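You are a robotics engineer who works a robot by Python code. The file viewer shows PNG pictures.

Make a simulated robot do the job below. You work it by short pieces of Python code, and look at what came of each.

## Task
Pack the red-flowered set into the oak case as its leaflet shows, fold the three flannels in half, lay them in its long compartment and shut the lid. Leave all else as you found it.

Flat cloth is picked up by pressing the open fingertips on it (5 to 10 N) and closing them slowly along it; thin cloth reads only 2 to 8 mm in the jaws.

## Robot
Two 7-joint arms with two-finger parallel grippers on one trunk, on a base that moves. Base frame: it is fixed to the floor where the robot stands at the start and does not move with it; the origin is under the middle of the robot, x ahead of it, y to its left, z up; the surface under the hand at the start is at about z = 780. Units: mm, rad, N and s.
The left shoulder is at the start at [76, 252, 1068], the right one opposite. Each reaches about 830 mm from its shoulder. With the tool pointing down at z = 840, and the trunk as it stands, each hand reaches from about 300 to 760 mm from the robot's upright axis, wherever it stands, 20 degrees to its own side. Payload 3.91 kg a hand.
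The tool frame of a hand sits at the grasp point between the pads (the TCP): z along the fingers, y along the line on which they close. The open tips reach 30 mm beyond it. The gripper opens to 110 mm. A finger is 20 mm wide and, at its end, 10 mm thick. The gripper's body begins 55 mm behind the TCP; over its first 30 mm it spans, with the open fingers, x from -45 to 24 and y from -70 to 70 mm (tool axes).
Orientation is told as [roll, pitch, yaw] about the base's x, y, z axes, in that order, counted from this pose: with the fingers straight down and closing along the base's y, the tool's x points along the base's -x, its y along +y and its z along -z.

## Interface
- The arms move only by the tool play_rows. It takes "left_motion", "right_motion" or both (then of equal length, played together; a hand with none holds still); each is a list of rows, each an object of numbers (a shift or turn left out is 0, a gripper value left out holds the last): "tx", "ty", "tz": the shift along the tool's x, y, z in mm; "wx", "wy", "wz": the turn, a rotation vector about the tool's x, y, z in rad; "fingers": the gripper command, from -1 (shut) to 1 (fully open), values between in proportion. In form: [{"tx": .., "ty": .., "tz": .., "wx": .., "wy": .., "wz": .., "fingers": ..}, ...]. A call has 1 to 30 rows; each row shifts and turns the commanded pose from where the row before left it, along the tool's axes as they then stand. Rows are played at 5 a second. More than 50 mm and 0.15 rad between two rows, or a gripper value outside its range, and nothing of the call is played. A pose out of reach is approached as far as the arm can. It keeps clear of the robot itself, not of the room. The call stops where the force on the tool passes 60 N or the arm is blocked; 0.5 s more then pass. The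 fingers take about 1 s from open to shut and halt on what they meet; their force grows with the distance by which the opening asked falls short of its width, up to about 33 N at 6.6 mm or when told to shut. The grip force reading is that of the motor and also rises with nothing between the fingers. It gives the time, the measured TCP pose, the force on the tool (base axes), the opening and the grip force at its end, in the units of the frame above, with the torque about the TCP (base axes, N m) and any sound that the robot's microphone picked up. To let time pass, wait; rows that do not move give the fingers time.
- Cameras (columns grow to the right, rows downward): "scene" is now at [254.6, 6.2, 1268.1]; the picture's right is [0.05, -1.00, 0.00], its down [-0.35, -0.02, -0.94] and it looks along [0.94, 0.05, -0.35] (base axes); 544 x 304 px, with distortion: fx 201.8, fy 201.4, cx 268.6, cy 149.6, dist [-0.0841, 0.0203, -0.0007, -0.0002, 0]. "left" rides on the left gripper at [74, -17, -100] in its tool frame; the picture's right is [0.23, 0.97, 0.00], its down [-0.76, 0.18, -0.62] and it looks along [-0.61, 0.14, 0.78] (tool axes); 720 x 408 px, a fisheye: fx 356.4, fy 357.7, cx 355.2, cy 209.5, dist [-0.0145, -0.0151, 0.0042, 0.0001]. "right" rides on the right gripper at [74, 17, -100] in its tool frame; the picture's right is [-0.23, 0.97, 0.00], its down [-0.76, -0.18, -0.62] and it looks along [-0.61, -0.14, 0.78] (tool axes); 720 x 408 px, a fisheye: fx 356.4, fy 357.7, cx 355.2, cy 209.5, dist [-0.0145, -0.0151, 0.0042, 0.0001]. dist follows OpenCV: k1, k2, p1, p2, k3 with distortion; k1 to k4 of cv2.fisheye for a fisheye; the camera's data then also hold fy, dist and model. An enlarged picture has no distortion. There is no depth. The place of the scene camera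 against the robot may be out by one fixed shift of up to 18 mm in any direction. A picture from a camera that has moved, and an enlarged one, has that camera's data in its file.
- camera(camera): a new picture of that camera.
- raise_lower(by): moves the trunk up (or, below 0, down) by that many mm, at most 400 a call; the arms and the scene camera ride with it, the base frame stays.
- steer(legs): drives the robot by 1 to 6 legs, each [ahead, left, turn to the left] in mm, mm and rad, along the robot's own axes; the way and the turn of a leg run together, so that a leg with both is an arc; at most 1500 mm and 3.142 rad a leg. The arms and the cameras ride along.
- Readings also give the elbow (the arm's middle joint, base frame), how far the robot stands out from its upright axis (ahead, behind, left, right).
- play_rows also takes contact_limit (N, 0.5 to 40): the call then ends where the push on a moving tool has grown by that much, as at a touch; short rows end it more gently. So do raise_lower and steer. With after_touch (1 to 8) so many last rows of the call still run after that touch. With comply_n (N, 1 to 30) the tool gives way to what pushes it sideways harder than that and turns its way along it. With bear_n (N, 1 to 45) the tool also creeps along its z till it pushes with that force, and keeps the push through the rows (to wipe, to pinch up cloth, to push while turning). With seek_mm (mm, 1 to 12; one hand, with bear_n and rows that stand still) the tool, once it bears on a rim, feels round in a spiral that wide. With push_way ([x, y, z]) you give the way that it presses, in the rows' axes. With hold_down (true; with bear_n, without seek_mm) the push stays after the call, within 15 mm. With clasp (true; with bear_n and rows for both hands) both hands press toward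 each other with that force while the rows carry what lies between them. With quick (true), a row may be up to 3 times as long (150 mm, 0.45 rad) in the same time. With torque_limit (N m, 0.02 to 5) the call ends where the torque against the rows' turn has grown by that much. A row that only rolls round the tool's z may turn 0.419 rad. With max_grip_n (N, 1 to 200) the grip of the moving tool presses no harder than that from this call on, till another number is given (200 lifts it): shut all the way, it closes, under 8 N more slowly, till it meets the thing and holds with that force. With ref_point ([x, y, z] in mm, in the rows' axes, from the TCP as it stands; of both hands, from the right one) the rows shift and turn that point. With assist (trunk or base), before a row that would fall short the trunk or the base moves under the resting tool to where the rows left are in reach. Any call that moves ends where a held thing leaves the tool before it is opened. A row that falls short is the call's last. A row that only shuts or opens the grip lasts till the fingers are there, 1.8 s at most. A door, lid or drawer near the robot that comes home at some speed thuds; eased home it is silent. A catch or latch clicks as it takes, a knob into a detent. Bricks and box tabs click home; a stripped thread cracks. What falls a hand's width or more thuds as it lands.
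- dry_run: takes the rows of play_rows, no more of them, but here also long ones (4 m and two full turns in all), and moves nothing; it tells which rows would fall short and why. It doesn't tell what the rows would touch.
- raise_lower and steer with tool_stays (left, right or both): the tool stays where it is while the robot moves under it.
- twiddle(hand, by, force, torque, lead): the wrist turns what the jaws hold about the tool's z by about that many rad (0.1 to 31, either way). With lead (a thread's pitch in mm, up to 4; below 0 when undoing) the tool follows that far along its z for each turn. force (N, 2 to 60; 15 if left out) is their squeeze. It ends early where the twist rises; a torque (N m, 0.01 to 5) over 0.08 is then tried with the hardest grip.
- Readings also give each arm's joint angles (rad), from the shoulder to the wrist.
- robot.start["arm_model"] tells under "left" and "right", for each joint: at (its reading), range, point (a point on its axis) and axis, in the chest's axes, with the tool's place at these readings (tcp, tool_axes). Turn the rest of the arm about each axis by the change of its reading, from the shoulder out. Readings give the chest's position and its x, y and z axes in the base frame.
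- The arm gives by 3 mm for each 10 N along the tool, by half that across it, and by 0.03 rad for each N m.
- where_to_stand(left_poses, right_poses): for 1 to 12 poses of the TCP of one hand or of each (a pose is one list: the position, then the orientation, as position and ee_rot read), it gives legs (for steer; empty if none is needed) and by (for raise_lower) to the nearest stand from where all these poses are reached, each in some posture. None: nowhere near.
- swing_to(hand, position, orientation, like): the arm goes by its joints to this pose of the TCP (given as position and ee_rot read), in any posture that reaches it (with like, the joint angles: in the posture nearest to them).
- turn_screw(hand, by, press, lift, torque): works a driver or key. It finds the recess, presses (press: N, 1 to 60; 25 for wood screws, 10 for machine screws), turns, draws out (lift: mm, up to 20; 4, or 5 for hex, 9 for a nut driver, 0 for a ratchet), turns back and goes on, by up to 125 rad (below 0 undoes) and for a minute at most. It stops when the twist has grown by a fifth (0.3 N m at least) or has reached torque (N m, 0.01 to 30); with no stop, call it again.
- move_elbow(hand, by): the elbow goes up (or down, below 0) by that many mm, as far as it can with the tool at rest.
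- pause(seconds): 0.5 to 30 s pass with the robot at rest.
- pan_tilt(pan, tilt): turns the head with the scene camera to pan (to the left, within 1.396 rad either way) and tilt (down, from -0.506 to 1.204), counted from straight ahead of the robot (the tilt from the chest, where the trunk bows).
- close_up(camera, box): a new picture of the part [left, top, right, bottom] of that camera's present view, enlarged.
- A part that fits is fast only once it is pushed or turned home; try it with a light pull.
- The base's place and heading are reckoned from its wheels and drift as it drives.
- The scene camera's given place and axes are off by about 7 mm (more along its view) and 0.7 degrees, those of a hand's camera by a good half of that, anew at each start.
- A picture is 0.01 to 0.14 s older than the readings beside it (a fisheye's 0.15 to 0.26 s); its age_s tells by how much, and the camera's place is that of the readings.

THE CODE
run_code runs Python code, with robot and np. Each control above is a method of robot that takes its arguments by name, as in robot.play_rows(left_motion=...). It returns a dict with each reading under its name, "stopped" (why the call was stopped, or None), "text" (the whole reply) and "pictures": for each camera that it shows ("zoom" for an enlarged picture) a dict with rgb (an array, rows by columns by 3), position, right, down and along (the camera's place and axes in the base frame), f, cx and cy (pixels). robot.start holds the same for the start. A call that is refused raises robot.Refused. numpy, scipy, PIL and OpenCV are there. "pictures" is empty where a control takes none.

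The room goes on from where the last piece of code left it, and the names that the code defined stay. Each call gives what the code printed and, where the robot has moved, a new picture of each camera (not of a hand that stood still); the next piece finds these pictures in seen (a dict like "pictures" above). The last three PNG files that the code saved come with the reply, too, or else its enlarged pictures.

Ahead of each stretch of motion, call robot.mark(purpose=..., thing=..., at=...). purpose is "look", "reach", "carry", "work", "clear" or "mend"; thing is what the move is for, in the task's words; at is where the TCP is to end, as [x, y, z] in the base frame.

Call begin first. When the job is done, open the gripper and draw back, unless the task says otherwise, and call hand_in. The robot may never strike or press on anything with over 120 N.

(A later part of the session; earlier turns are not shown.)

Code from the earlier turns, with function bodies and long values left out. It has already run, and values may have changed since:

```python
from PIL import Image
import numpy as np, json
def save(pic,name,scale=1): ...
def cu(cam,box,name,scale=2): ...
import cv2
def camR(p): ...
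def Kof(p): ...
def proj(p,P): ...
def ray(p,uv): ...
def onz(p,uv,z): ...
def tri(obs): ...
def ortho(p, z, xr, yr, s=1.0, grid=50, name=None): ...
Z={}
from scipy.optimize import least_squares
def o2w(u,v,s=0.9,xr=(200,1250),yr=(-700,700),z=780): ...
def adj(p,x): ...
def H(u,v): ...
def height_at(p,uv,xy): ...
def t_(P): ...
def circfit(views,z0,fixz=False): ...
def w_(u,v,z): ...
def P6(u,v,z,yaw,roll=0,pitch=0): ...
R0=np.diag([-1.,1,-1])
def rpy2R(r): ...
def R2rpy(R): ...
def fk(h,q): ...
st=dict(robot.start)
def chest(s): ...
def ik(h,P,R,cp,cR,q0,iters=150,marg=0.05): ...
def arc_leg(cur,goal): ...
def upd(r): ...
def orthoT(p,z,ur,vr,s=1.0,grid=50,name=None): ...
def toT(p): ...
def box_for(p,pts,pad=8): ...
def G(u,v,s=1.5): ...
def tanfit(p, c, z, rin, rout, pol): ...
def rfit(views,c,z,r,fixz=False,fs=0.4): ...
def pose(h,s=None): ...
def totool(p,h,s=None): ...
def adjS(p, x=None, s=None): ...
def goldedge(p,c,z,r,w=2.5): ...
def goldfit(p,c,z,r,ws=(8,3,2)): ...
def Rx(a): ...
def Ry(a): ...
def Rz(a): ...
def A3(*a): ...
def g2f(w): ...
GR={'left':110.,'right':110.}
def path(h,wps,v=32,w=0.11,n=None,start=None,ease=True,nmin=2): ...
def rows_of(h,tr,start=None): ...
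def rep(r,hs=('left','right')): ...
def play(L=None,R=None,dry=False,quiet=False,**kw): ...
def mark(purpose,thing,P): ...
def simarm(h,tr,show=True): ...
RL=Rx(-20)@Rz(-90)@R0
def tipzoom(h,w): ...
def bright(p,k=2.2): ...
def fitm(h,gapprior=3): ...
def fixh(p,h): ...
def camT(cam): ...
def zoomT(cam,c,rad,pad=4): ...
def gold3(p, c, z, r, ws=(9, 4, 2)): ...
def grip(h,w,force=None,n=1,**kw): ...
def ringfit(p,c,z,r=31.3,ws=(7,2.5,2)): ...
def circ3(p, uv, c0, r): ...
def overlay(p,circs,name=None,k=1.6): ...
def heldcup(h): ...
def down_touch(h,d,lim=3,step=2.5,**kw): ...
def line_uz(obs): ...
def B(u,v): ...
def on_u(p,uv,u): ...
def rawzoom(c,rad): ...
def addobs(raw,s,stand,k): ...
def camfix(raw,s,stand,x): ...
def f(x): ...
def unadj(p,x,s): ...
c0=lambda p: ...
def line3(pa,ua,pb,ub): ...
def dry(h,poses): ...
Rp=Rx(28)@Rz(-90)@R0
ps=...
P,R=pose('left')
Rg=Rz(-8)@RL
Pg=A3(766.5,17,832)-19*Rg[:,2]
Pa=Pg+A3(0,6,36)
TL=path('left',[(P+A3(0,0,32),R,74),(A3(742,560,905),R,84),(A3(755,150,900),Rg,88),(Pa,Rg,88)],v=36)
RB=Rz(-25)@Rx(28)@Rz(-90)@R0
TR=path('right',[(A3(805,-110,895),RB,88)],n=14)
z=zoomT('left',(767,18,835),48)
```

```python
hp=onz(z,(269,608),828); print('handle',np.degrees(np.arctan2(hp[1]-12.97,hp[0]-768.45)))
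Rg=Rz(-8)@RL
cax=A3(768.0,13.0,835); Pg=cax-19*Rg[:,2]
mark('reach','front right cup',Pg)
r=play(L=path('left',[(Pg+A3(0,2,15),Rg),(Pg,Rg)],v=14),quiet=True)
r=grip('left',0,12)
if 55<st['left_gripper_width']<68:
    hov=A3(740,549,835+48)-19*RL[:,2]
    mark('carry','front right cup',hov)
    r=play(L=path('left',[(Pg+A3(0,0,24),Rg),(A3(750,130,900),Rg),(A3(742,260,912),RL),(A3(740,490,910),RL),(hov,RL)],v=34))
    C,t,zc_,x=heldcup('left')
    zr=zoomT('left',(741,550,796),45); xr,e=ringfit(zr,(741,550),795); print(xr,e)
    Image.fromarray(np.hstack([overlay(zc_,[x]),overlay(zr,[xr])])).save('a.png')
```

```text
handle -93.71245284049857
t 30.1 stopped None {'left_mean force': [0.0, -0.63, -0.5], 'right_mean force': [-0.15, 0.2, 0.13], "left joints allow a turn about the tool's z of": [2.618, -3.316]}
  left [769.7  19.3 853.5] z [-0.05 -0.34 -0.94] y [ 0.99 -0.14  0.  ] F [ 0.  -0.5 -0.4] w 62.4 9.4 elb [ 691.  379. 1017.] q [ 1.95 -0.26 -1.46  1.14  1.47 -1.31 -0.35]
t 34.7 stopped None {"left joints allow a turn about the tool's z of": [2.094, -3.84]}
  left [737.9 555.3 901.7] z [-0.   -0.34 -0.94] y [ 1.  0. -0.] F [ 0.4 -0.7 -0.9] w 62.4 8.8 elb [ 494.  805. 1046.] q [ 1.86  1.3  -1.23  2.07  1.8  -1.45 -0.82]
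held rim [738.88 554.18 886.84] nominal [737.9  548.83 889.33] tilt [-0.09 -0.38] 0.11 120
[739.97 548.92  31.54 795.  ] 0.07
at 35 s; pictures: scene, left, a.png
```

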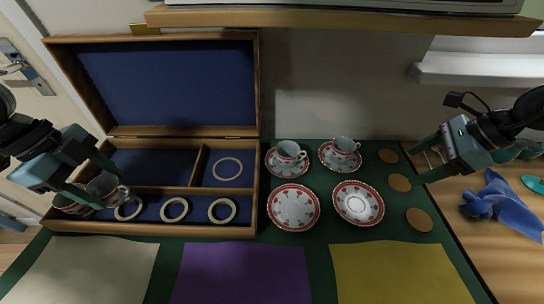

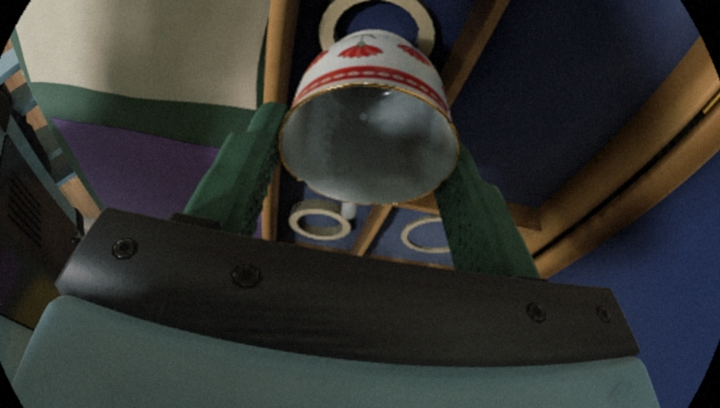

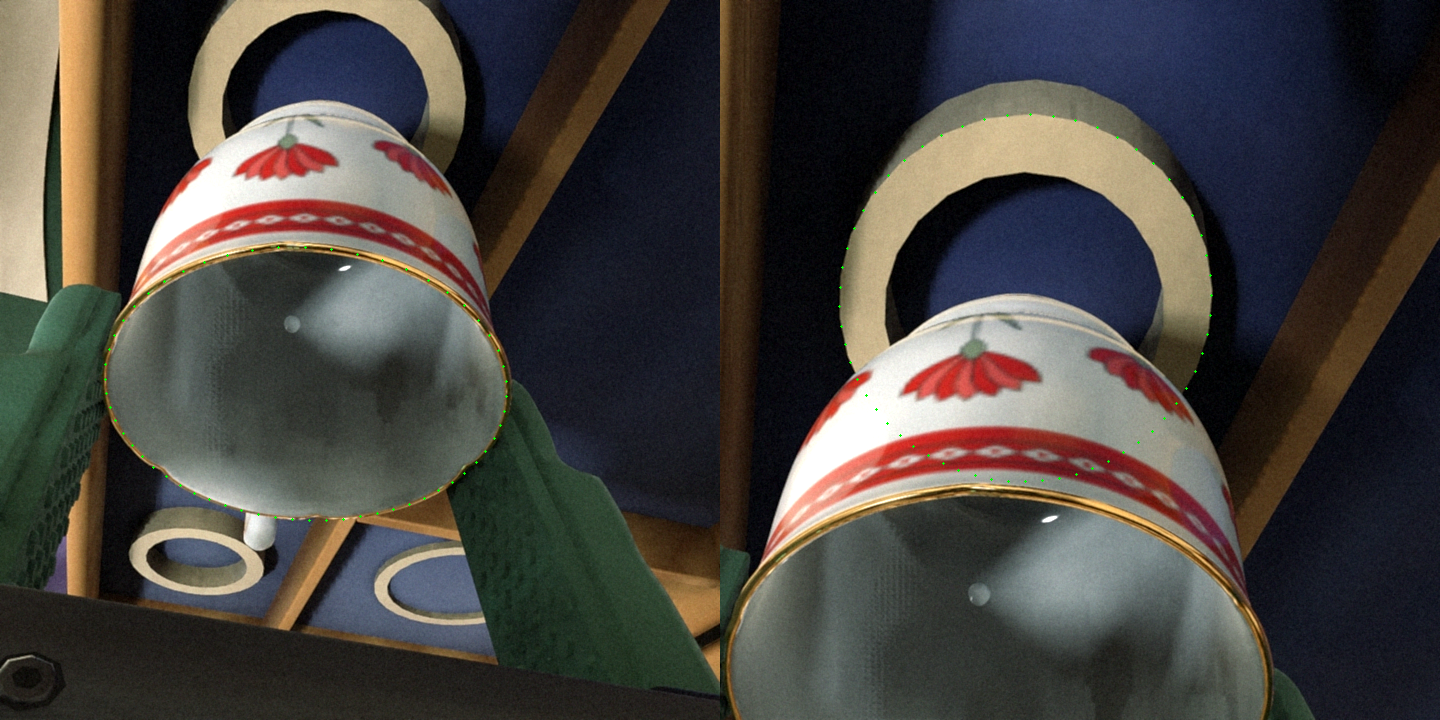

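```python
print(pose('left')[0]); 
zr=zoomT('left',(741,550,796),45); xr,e=ringfit(zr,(741,550),795); print(xr,e,zr['age_s'],zr['position'])
C,t,zc_,x=heldcup('left')
rr=robot.camera(camera='left'); print(rr['text'], rr.keys())
zs=zoomT('scene',(742,660,845),45); print(goldfit(zs,(741,658),843,31.8)); save(zs,'a.png',2)
```

```text
[737.93 555.27 901.7 ]
[739.96 548.93  31.55 795.  ] 0.07 0.225 [720.   647.83 969.24]
held rim [738.26 558.59 879.15] nominal [737.9  548.83 889.33] tilt [-1.25e+08  7.03e+08] 0.51 120
taken dict_keys(['stopped', 'text', 'taken', 'pictures'])
(array([743.28, 665.82,  31.75, 843.  ]), np.float64(0.13), 88)
at 35 s; pictures: a.png
```

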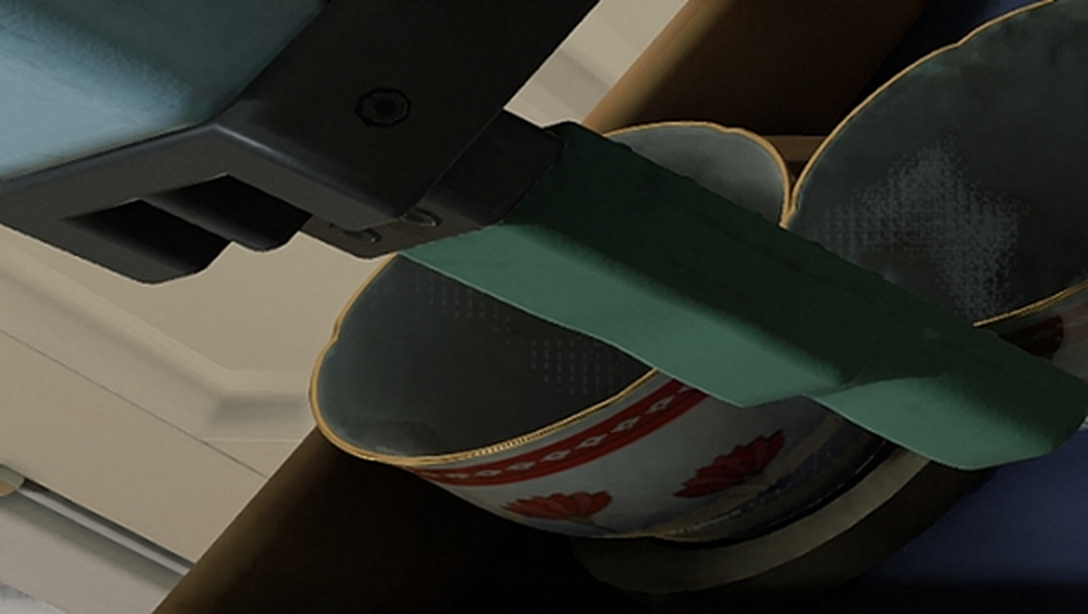

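```python
def circ3(p,uv,c0,r):
    D=ray(p,uv)
    def f(x):
        n=np.r_[x[3:5],1]; n/=np.linalg.norm(n); t=((x[:3]-p['position'])@n)/(D@n); X=p['position']+D*t[:,None]
        return np.linalg.norm(X-x[:3],axis=1)-r
    s=least_squares(f,[*c0,0,0],loss='soft_l1',f_scale=0.3,bounds=([-1e4]*3+[-.5,-.5],[1e4]*3+[.5,.5]),x_scale=[1,1,1,.03,.03]); return s.x[:3],np.degrees(s.x[3:5]),np.round(np.median(np.abs(s.fun)),2)
def heldcup(h,dz=2.5):
    P,R=pose(h); c=P+19*R[:,2]+A3(0,0,dz); z=zoomT(h,c,42)
    x,m,n=goldfit(z,c,c[2],31.8,(8,4,2)); e=goldedge(z,x[:2],c[2],x[2],2); C,t,m=circ3(z,e,A3(x[0],x[1],c[2]),31.8)
    print('held rim',C,'nominal',c,'tilt',t,m,len(e)); return C,t,z,x
C,t,zc_,x=heldcup('left')
def setcup(h,C,ring,name):
    P,R=pose(h); dP=A3(ring[0]-C[0],ring[1]-C[1],0)
    mark('carry',name,P+dP+A3(0,0,844-C[2]))
    play(**{h[0].upper():path(h,[(P+dP+A3(0,0,-16),R),(P+dP+A3(0,0,849-C[2]),R)],v=14)},quiet=True)
    r=down_touch(h,10,lim=3,step=2); zr=C[2]+pose(h)[0][2]-P[2]; print('rim z',zr); return zr
assert abs(C[1]-554.2)<1
zrim=setcup('left',C,(740.0,548.9),'front right cup')
C2,t,zc_,x=heldcup('left')
zs=zoomT('scene',(740,550,815),55); Image.fromarray(bright(zs,2)).resize((1088,614),Image.LANCZOS).save('b.png')
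```

```text
held rim [738.87 554.2  886.95] nominal [737.9  548.83 886.33] tilt [-0.7  -0.27] 0.14 120
t 37.3 stopped stopped in row 4 (left hand): the force on the tool changed by as much as was asked; the commanded pose now lies on the row's line, as far along as the tool got {"left joints allow a turn about the tool's z of": [2.094, -3.84], 'stopped in row 4 (left hand)': "the force on the tool changed by as much as was asked; the commanded pose now lies on the row's line, as far along as the tool got"}
  left [739.6 549.9 859.4] z [-0.   -0.34 -0.94] y [ 1.  0. -0.] F [ 0.3 -0.4 -0.4] w 62.4 9.9 elb [ 496.  804. 1034.] q [ 1.78  1.28 -1.26  2.06  1.73 -1.36 -0.83]
rim z 844.6547701842394
held rim [740.37 548.79 844.87] nominal [739.63 543.49 844.01] tilt [-0.28 -0.42] 0.12 120
at 37 s; pictures: scene, left, b.png
```

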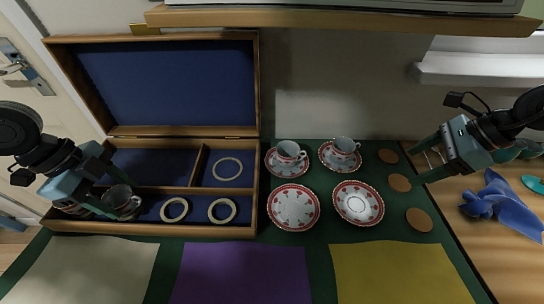

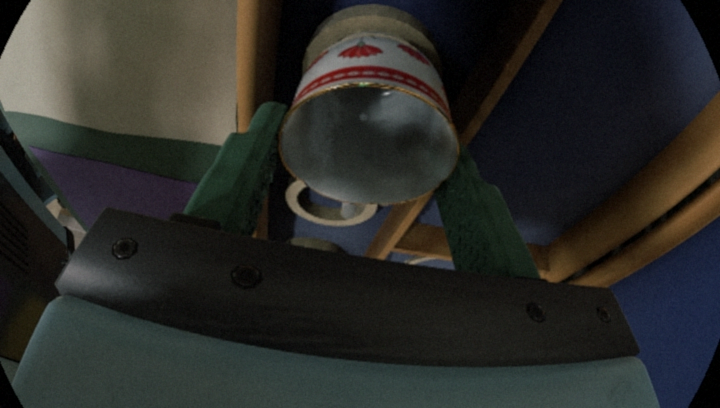

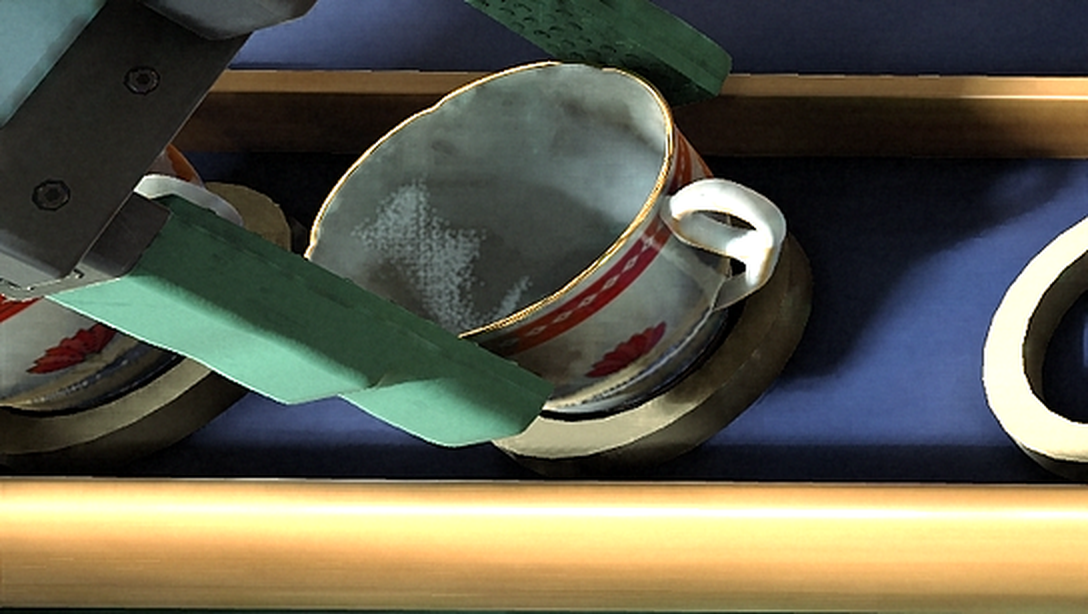

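```python
def still(tr,n=2): return tr+[tr[-1]]*n
P,R=pose('left')
mark('clear','front right cup',A3(650,700,940))
r=grip('left',69.5,n=2)
TL=path('left',[(P+A3(0,0,35),R,69.5),(A3(660,700,935),R,69.5)],v=26)
Pg=A3(913.5,28,835)-19*RB[:,2]; Pa=Pg+A3(-3,-6,29)
TR=path('right',[(Pa,RB,88)],n=len(TL))
simarm('right',TR)
mark('reach','back right cup',Pa)
r=play(still(TL),still(TR))
z=zoomT('right',(914,28,835),48); c=gold3(z,(914,28),837.5,31.8); print(c); save(z,'a.png')
```

```text
t 38.0 stopped None {'left_mean force': [-0.09, -0.66, -0.52], 'right_mean force': [0.05, 0.24, 0.04], "left joints allow a turn about the tool's z of": [2.094, -3.84]}
  left [739.6 549.8 859.4] z [-0.   -0.34 -0.94] y [ 1.  0. -0.] F [ 0.2 -0.7 -0.6] w 69.6 0.0 elb [ 496.  804. 1034.] q [ 1.78  1.28 -1.26  2.06  1.73 -1.36 -0.83]
[ 808. -106.  895.] 0.0 [ 2.29  1.32 -1.77  1.89 -1.26  1.11 -0.64] elb [ 496. -327. 1079.] wr [ 771. -187. 1063.]
[817. -95. 894.] 0.3 [ 2.28  1.29 -1.77  1.87 -1.27  1.1  -0.62] elb [ 508. -322. 1080.] wr [ 779. -176. 1061.]
[828. -82. 892.] 0.0 [ 2.28  1.24 -1.77  1.85 -1.27  1.08 -0.6 ] elb [ 523. -316. 1082.] wr [ 791. -163. 1060.]
[839. -68. 891.] 0.0 [ 2.27  1.19 -1.78  1.83 -1.28  1.06 -0.57] elb [ 538. -308. 1083.] wr [ 802. -149. 1058.]
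[850. -55. 889.] 0.0 [ 2.26  1.14 -1.78  1.8  -1.28  1.05 -0.55] elb [ 553. -300. 1084.] wr [ 813. -136. 1057.]
[861. -41. 887.] 0.0 [ 2.26  1.09 -1.78  1.77 -1.29  1.04 -0.53] elb [ 567. -291. 1085.] wr [ 824. -122. 1055.]
[872. -28. 886.] 0.0 [ 2.25  1.04 -1.78  1.73 -1.29  1.03 -0.52] elb [ 581. -282. 1085.] wr [ 835. -109. 1053.]
[883. -15. 884.] 0.0 [ 2.25  0.98 -1.78  1.7  -1.29  1.02 -0.5 ] elb [ 594. -271. 1086.] wr [ 846.  -95. 1052.]
[894.  -1. 883.] 0.0 [ 2.24  0.93 -1.78  1.65 -1.29  1.01 -0.49] elb [ 607. -260. 1086.] wr [ 857.  -82. 1050.]
[903.  10. 881.] 0.0 [ 2.23  0.89 -1.77  1.62 -1.29  1.   -0.49] elb [ 617. -251. 1085.] wr [ 865.  -71. 1049.]
[907.  14. 881.] 0.1 [ 2.23  0.88 -1.77  1.61 -1.29  1.   -0.49] elb [ 621. -247. 1085.] wr [ 869.  -67. 1049.]
[907.  14. 881.] 0.1 [ 2.23  0.88 -1.77  1.61 -1.29  1.   -0.49] elb [ 621. -247. 1085.] wr [ 869.  -67. 1049.]
t 40.7 stopped None {'left_mean force': [-0.35, -0.52, -0.55], 'right_mean force': [-0.03, 0.33, -0.24], "left joints allow a turn about the tool's z of": [1.745, -4.189], "right joints allow a turn about the tool's z of": [3.84, -2.443]}
  left [660.1 700.8 934.2] z [-0.   -0.34 -0.94] y [ 1.  0. -0.] F [ 0.4 -0.8 -0.6] w 69.6 0.2 elb [ 359.  825. 1084.] q [ 1.85  1.72 -1.19  2.01  1.99 -1.55 -1.26]
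  right [907.3  14.2 880.6] z [ 0.2   0.42 -0.88] y [ 0.91 -0.42 -0.  ] F [ 0.1  0.4 -0.2] w 87.2 0.0 elb [ 622. -247. 1083.] q [ 2.22  0.87 -1.75  1.6  -1.29  1.01 -0.48]
(array([913.4 ,  24.19, 836.06]), np.float64(0.09), 120)
at 41 s; pictures: scene, right, left, a.png
```

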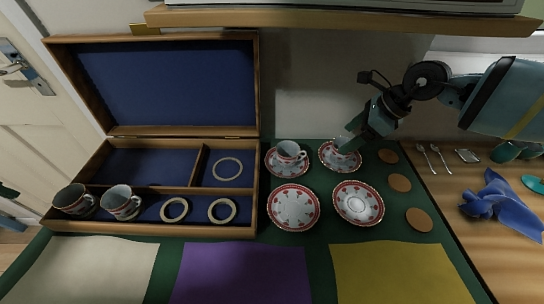

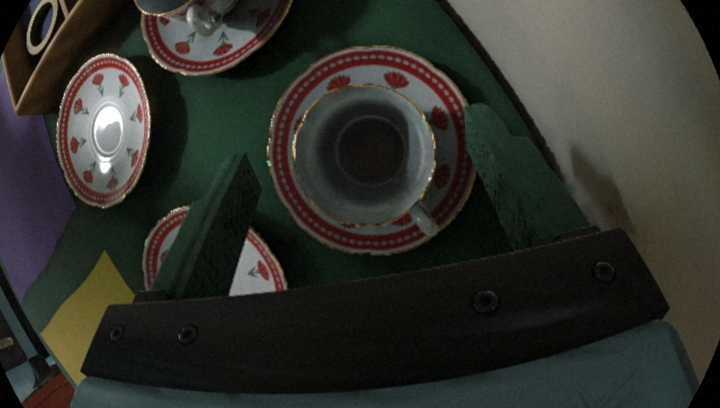

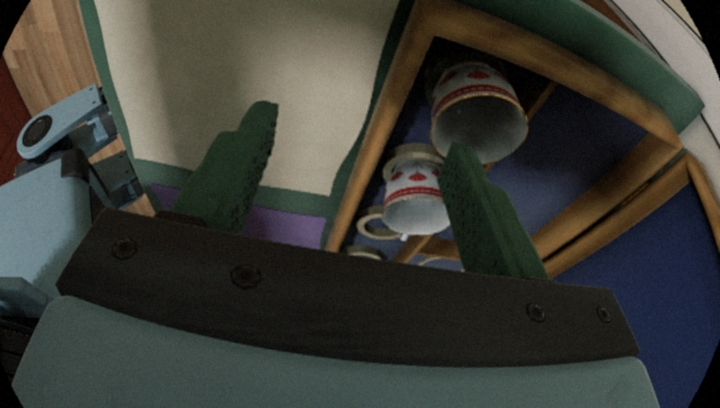

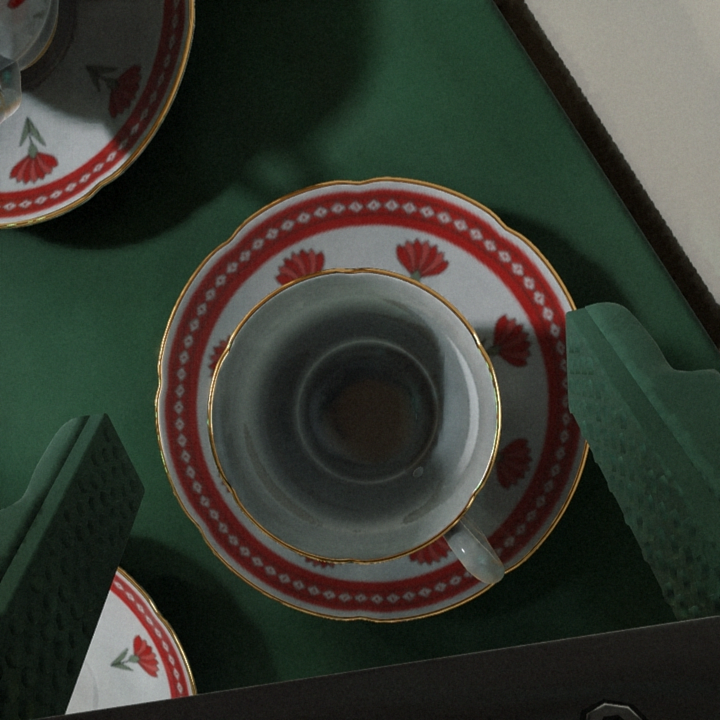

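```python
hp=onz(z,(500,578),828); ha=np.degrees(np.arctan2(hp[1]-24.2,hp[0]-913.4)); print('handle',ha)
cax=A3(913.4,24.2,833.5); Pg=cax-19*RB[:,2]
mark('reach','back right cup',Pg)
r=play(R=path('right',[(Pg+A3(-1,-2,14),RB),(Pg,RB)],v=14),quiet=True)
r=grip('right',0,12)
if 55<st['right_gripper_width']<68:
    Rp=Rz(-90-ha)@RB
    hov=A3(742,442,833.5+50)-19*Rp[:,2]
    mark('carry','back right cup',hov)
    r=play(R=still(path('right',[(Pg+A3(-2,0,22),RB),(A3(820,40,885),RB),(A3(760,150,908),Rp),(A3(738,370,908),Rp),(hov,Rp)],v=34),1))
    C,t,zc_,x=heldcup('right')
    zr=zoomT('right',(742,442,796),55)
    Image.fromarray(np.hstack([overlay(zc_,[x]),overlay(zr,[(742,442,31.3,796)])])).save('a.png')
```

```text
handle -83.19066163210637
t 44.2 stopped None {'left_mean force': [-0.04, -0.87, -0.58], 'right_mean force': [0.14, 0.29, -0.08], "right joints allow a turn about the tool's z of": [3.84, -2.443]}
  right [909.4  15.8 850.9] z [ 0.2   0.42 -0.88] y [ 0.91 -0.42  0.  ] F [ 0.2  0.2 -0.2] w 61.6 9.9 elb [ 625. -244. 1069.] q [ 2.16  0.86 -1.76  1.58 -1.32  0.96 -0.5 ]
t 46.6 stopped stopped in row 9 (right hand): the held thing left the tool; the commanded pose is now the measured one {"right joints allow a turn about the tool's z of": [2.618, -3.316], 'stopped in row 9 (right hand)': 'the held thing left the tool; the commanded pose is now the measured one'}
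  right [763.  138.  907.4] z [ 0.24  0.41 -0.88] y [ 0.85 -0.52 -0.  ] F [-0.1  0.   0.1] w 49.6 0.1 elb [ 631. -232. 1117.] q [ 2.37  0.81 -1.81  2.22 -1.68  0.96  0.44]
held rim [771.56 156.62 894.67] nominal [767.64 145.73 893.17] tilt [-6.9  11.52] 0.37 88
at 49 s; pictures: scene, right, a.png
```

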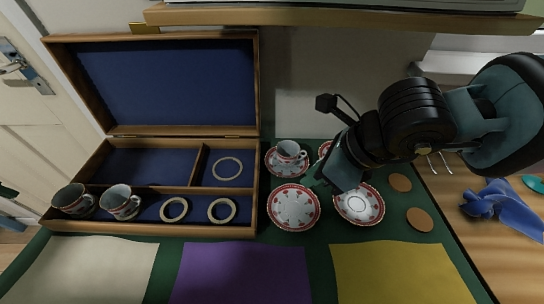

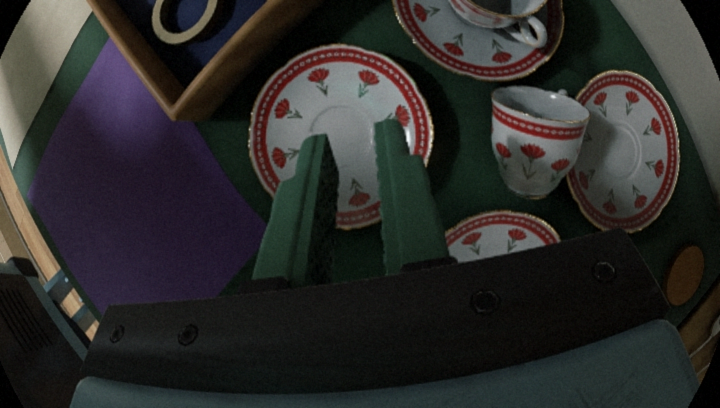

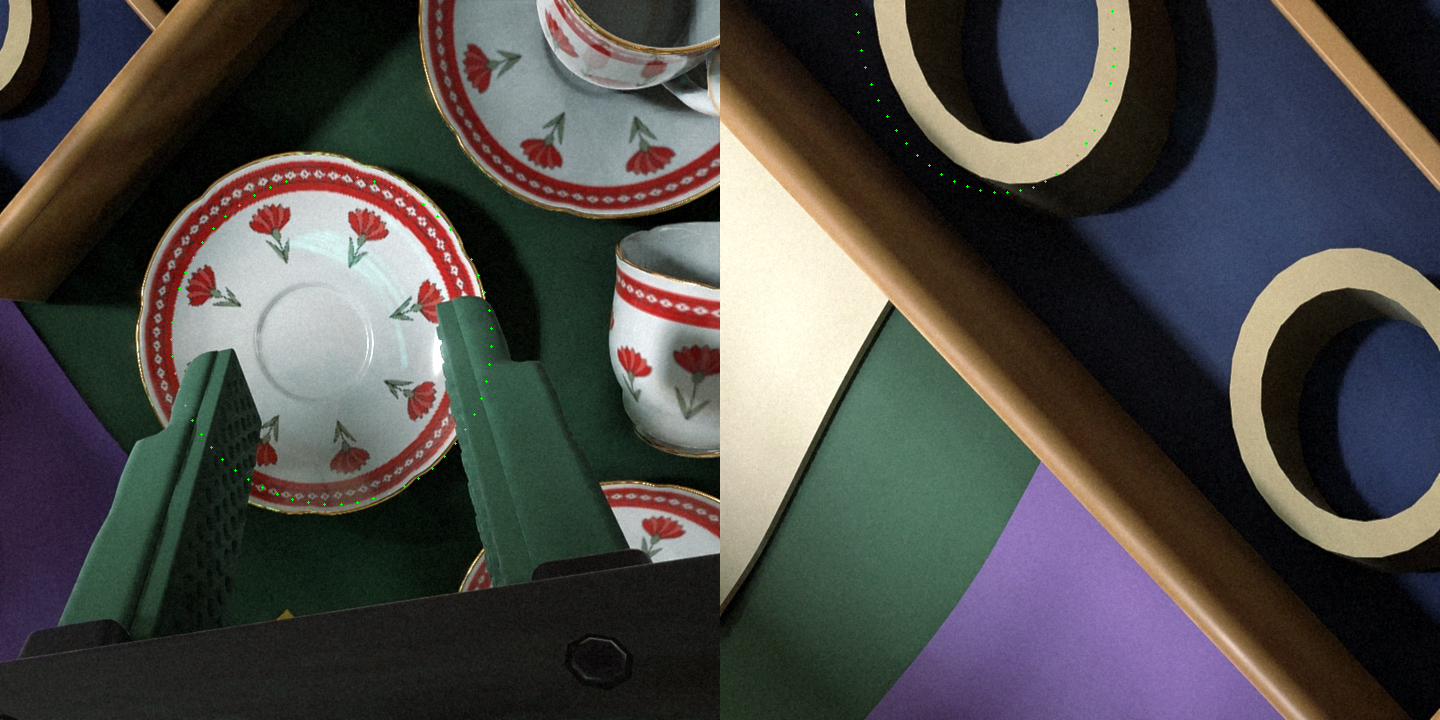

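```python
GR['right']=49.6
print(r['text'])
z=zoomT('right',(845,75,805),65); Z['fall_R']=z; save(z,'a.png',1.5)
pr=camT('right'); ortho(pr,793,(660,990),(-80,280),3,20,'b.png')
zs=zoomT('scene',(830,90,805),130); Image.fromarray(bright(zs,1.4)).resize((1088,614),Image.LANCZOS).save('c.png')
```

```text
clock: 46.6
left_position: [893.3, 358.2, 934.4]
left_ee_rot: [0.0, -0.347, -2.0]
left_wrist_force: [-0.1, -0.8, -0.4]
left_wrist_torque: [0.07, -0.02, 0.0]
left_gripper_width: 69.6
left_gripper_force: 0.2
left_joint angles: [1.857, 1.724, -1.18, 2.012, 1.991, -1.557, -1.262]
left_elbow: [671.8, 597.9, 1083.0]
right_position: [750.4, -195.2, 907.4]
right_ee_rot: [-0.002, 0.494, -2.551]
right_wrist_force: [-0.1, 0.1, 0.1]
right_wrist_torque: [-0.01, -0.01, 0.0]
right_gripper_width: 49.6
right_gripper_force: 0.1
right_joint angles: [2.368, 0.813, -1.81, 2.218, -1.681, 0.965, 0.438]
right_elbow: [475.0, -475.9, 1117.0]
right joints allow a turn about the tool's z of: [2.618, -3.316]
trunk travel left (down, up): [-328.0, 186.0]
robot x, y, heading: [377.5, 88.4, -0.43]
stands out: [500.0, 310.0, 650.0, 540.0]
chest position: [432.7, 63.4, 1076.0]
chest axes: [[0.772, -0.3497, -0.5308], [0.4127, 0.9109, 0.0003], [0.4833, -0.2193, 0.8475]]
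head pan, tilt: [0.002, 0.799]
stopped in row 9 (right hand): the held thing left the tool; the commanded pose is now the measured one
at 50 s; pictures: a.png, b.png, c.png
```

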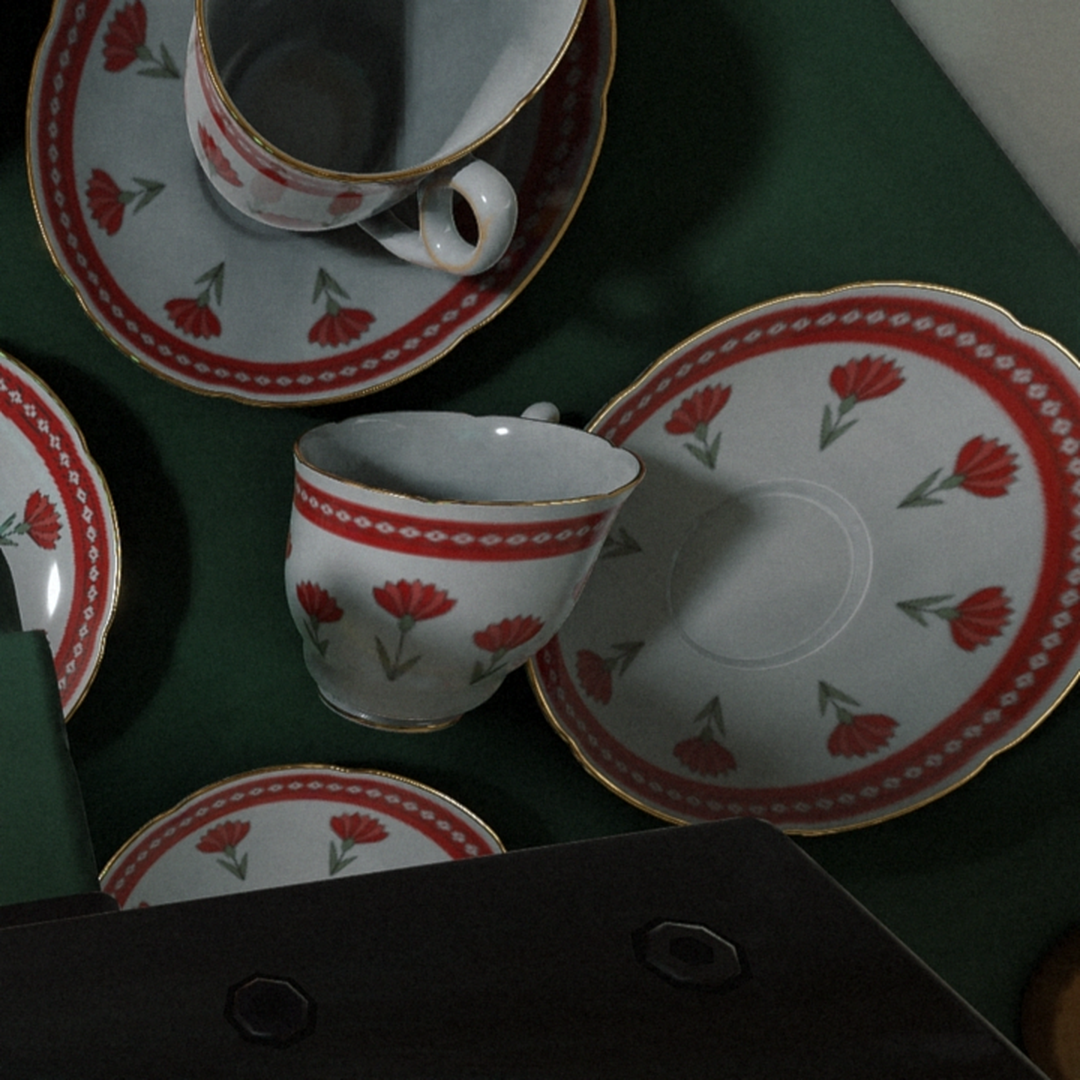

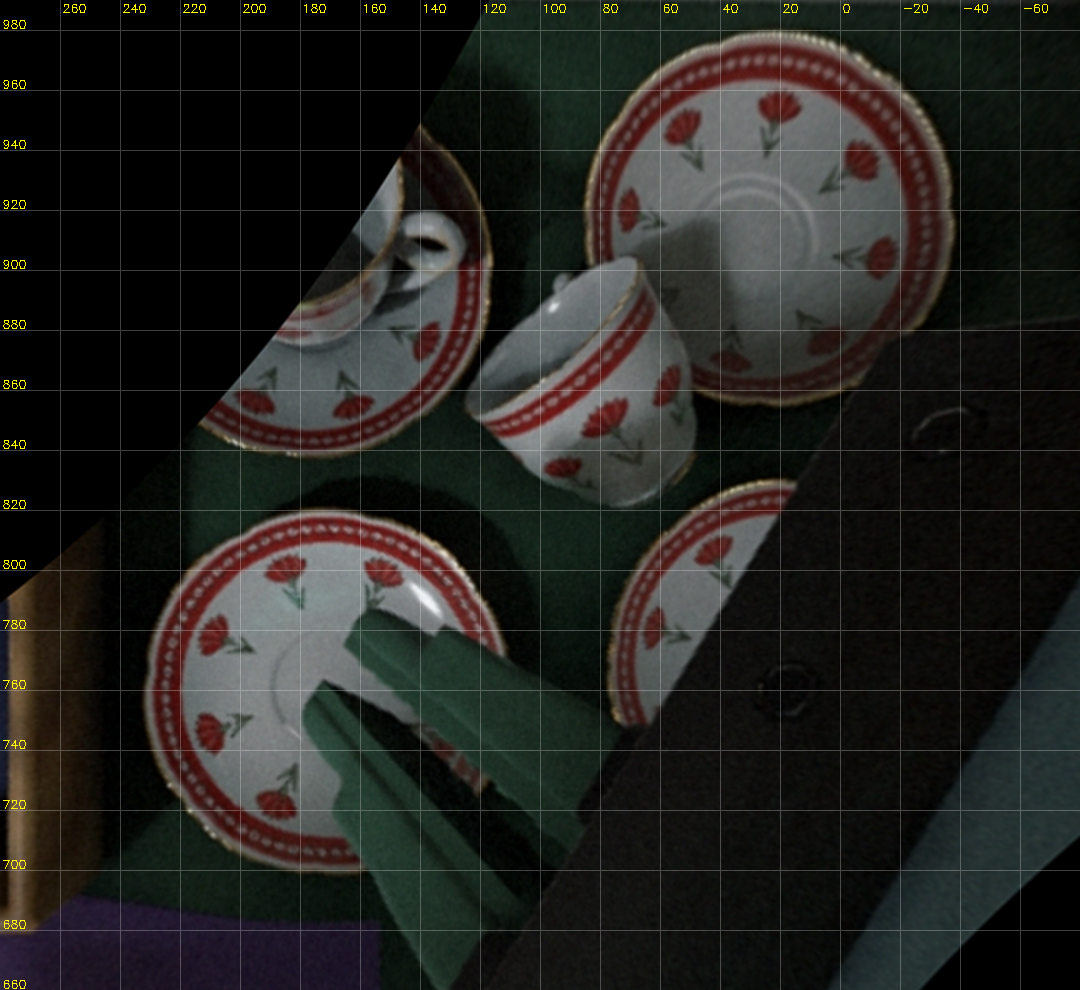

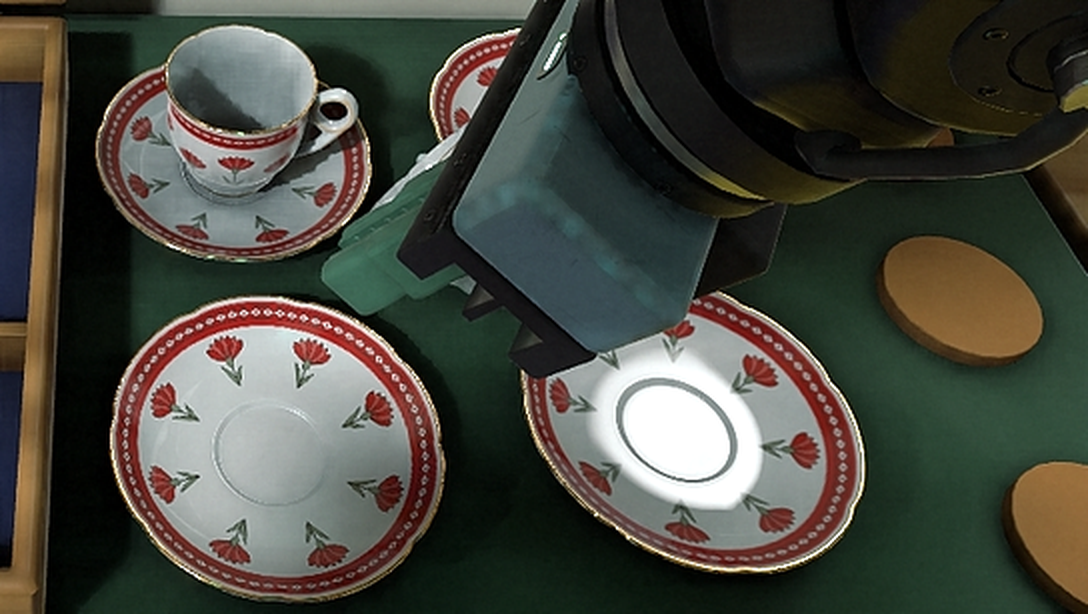

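```python
z2=zoomT('right',(845,75,805),65)
print('diff',np.abs(cv2.GaussianBlur(np.array(z2['rgb']).astype('float32')-np.array(Z['fall_R']['rgb']),(0,0),2)).max())
def circN(views,c0,n0,r):
    n0=np.array(n0,float); n0/=np.linalg.norm(n0); e1=np.cross(n0,[0.1,0.2,1]); e1/=np.linalg.norm(e1); e2=np.cross(n0,e1)
    an=np.linspace(0,2*np.pi,720)
    def mk(x):
        n=n0+x[3]*e1+x[4]*e2; n/=np.linalg.norm(n); a=np.cross(n,e2); a/=np.linalg.norm(a); b=np.cross(n,a); return n,x[:3]+r*(np.outer(np.cos(an),a)+np.outer(np.sin(an),b))
    def f(x):
        n,P=mk(x); out=[]
        for p,uv in views:
            q=proj(p,P); uv=np.array(uv); d=np.linalg.norm(q[None]-uv[:,None],axis=2); k=np.clip(d.argmin(1),0,len(an)-2)
            t=q[k+1]-q[k]; t/=np.linalg.norm(t,axis=1,keepdims=True); e=uv-q[k]; out.append(e[:,0]*t[:,1]-e[:,1]*t[:,0])
        return np.concatenate(out)
    s=least_squares(f,[*c0,0,0],x_scale=[1,1,1,.03,.03],loss='soft_l1'); return s.x[:3],mk(s.x)[0],np.round(np.std(s.fun),2)
rimuv=[G(*a) for a in [(295,452),(330,425),(400,413),(470,416),(560,425),(620,448),(644,467),(629,488),(560,502),(470,502),(400,494),(330,475)]]
Cf,af,e=circN([(Z['fall_R'],rimuv)],(865,95,820),(0.67,0.59,0.45),31.8); print(Cf,af,e,np.degrees(np.arcsin(af[2])))
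# handle tip: 50 mm out, about 9 below the rim
pf=Z['fall_R']; ex=np.cross(af,[0,0,1]); ex/=np.linalg.norm(ex); dn=np.cross(af,ex)
for a in range(-60,61,15):
    d=dn*np.cos(np.radians(a))+ex*np.sin(np.radians(a)); P=Cf+47*d-5*af; print(a,P,proj(pf,P)*1.5)
print('foot',Cf-56*af,proj(pf,Cf-56*af-19*dn)*1.5)
print(goldfit(z2,(915,24),793,60.8))
save(z2,'a.png',1.5)
```

```text
diff 9.025754
[869.14 102.06 814.64] [0.62 0.68 0.41] 0.73 23.899237991177177
-60 [842.38 133.13 791.13] [230.73 450.29]
-45 [850.55 131.01 782.23] [254.55 438.11]
-30 [859.79 126.69 775.4 ] [288.3  428.78]
-15 [869.45 120.47 771.1 ] [330.11 422.47]
0 [878.88 112.76 769.64] [378.27 419.29]
15 [887.44 104.09 771.1 ] [431.15 419.34]
30 [894.54  95.05 775.4 ] [487.04 422.74]
45 [899.7   86.26 782.23] [543.95 429.6 ]
60 [902.56  78.31 791.13] [599.43 439.95]
foot [834.66  64.21 791.95] [419.73 728.26]
(array([917.15,  23.27,  61.53, 793.  ]), np.float64(0.22), 78)
at 50 s; pictures: a.png
```

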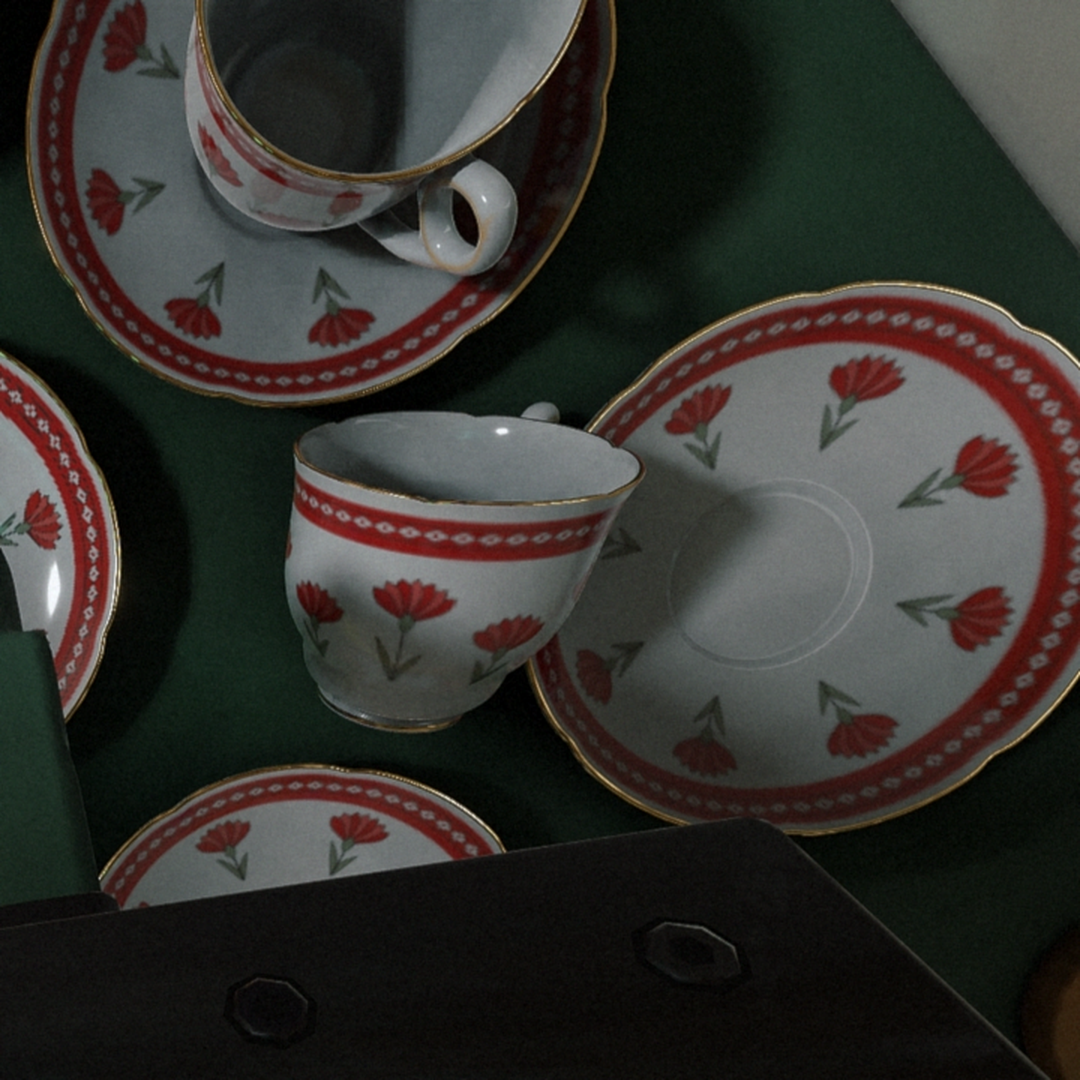

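```python
z=zoomT('right',(897,178,835),50); cBL=gold3(z,(898,177),837,31.8); print(cBL)
RB2=Rz(-38)@Rx(28)@Rz(-90)@R0
Pg=A3(897.5,177,829.5)-19*RB2[:,2]; Pa=Pg+A3(-2,-2,30)
TR=path('right',[(A3(835,160,890),RB2,88),(Pa,RB2,88)],v=26)
simarm('right',TR)
mark('reach','back left cup',Pa)
r=play(R=still(TR))
z=zoomT('right',(897,178,835),48); c=gold3(z,(898,177),837,31.8); print(c); save(z,'a.png')
```

```text
(array([898.6 , 176.97, 838.82]), np.float64(0.11), 99)
[773. 142. 905.] 0.1 [ 2.36  0.79 -1.81  2.18 -1.69  0.96  0.44] elb [ 636. -227. 1117.] wr [ 725.   65. 1072.]
[794. 149. 900.] 0.0 [ 2.35  0.74 -1.81  2.11 -1.69  0.96  0.45] elb [ 647. -214. 1115.] wr [ 743.   75. 1068.]
[815. 155. 895.] 0.0 [ 2.33  0.7  -1.82  2.03 -1.7   0.95  0.46] elb [ 656. -202. 1112.] wr [ 762.   83. 1063.]
[836. 160. 890.] 0.0 [ 2.31  0.66 -1.82  1.95 -1.69  0.94  0.45] elb [ 664. -191. 1109.] wr [ 781.   90. 1057.]
[858. 164. 884.] 0.0 [ 2.29  0.62 -1.82  1.86 -1.67  0.93  0.39] elb [ 671. -180. 1105.] wr [ 803.   94. 1052.]
[880. 167. 879.] 0.0 [ 2.27  0.58 -1.81  1.76 -1.64  0.92  0.32] elb [ 678. -169. 1100.] wr [ 825.   97. 1047.]
[890. 168. 876.] 0.2 [ 2.26  0.57 -1.81  1.72 -1.62  0.92  0.29] elb [ 681. -165. 1097.] wr [ 835.   98. 1044.]
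[890. 168. 876.] 0.2 [ 2.26  0.57 -1.81  1.72 -1.62  0.92  0.29] elb [ 681. -165. 1097.] wr [ 835.   98. 1044.]
t 51.7 stopped None {'left_mean force': [-0.12, -0.76, -0.72], 'right_mean force': [-0.13, 0.33, -0.14], "right joints allow a turn about the tool's z of": [2.618, -3.142]}
  right [890.4 168.  876.1] z [ 0.29  0.37 -0.88] y [ 0.79 -0.61 -0.  ] F [-0.4  0.5  0.2] w 88.0 0.0 elb [ 681. -164. 1094.] q [ 2.25  0.57 -1.79  1.72 -1.62  0.92  0.28]
(array([897.21, 175.6 , 835.68]), np.float64(0.08), 120)
at 52 s; pictures: scene, right, a.png
```

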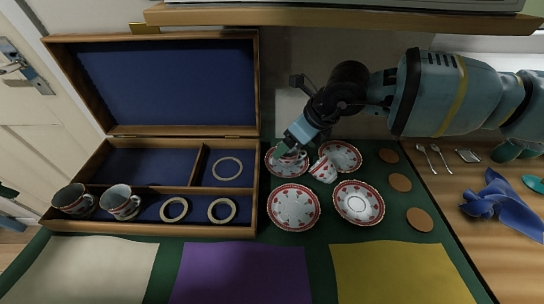

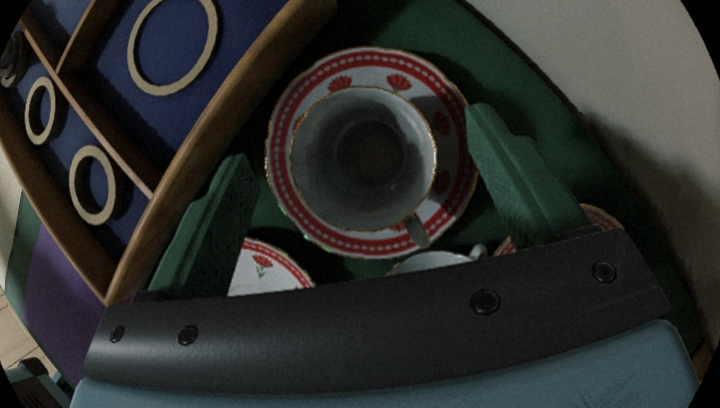

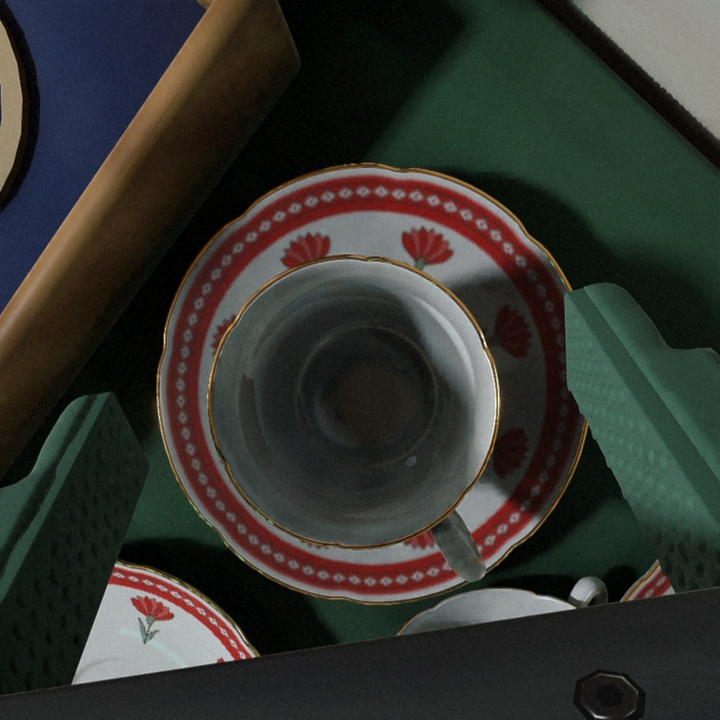

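```python
Z['fall_S']=zoomT('scene',(860,85,810),55)
hp=onz(z,(478,578),827); ha=np.degrees(np.arctan2(hp[1]-175.6,hp[0]-897.2)); print('handle',ha)
cax=A3(897.3,175.8,831); Pg=cax-16*RB2[:,2]
mark('reach','back left cup',Pg)
r=play(R=path('right',[(Pg+A3(-1,-1,14),RB2),(Pg,RB2)],v=14),quiet=True)
r=grip('right',0,24)
C,t,zc0,x=heldcup('right',dz=2.5)
if 55<st['right_gripper_width']<68:
    mark('carry','back left cup',A3(738,436,900))
    r=play(R=still(path('right',[(Pg+A3(-2,0,22),RB2)],v=10),1))
    C,t,zc_,x=heldcup('right',dz=2.5)
    Image.fromarray(np.hstack([bright(zc0,1.6),overlay(zc_,[x])])).save('a.png')
save(Z['fall_S'],'b.png',2)
```

```text
handle -103.2333325895005
t 54.1 stopped None {'left_mean force': [-0.07, -0.75, -0.68], 'right_mean force': [0.19, 0.22, -0.25], "right joints allow a turn about the tool's z of": [2.793, -3.316]}
  right [892.4 169.4 845.2] z [ 0.29  0.37 -0.88] y [ 0.79 -0.61  0.  ] F [ 0.3  0.3 -0.1] w 62.0 21.1 elb [ 684. -159. 1082.] q [ 2.21  0.55 -1.84  1.7  -1.67  0.87  0.29]
held rim [896.25 174.88 836.47] nominal [897.84 176.49 830.93] tilt [0.36 0.51] 0.08 119
t 55.1 stopped None {"right joints allow a turn about the tool's z of": [2.618, -3.316]}
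  right [890.8 170.4 867.2] z [ 0.29  0.37 -0.88] y [ 0.79 -0.61 -0.  ] F [-0.2  0.2 -0.9] w 62.0 21.5 elb [ 682. -162. 1091.] q [ 2.24  0.56 -1.81  1.71 -1.64  0.91  0.29]
held rim [894.69 175.38 858.42] nominal [896.27 177.45 852.93] tilt [-0.72 -0.06] 0.08 118
at 55 s; pictures: scene, right, a.png, b.png
```

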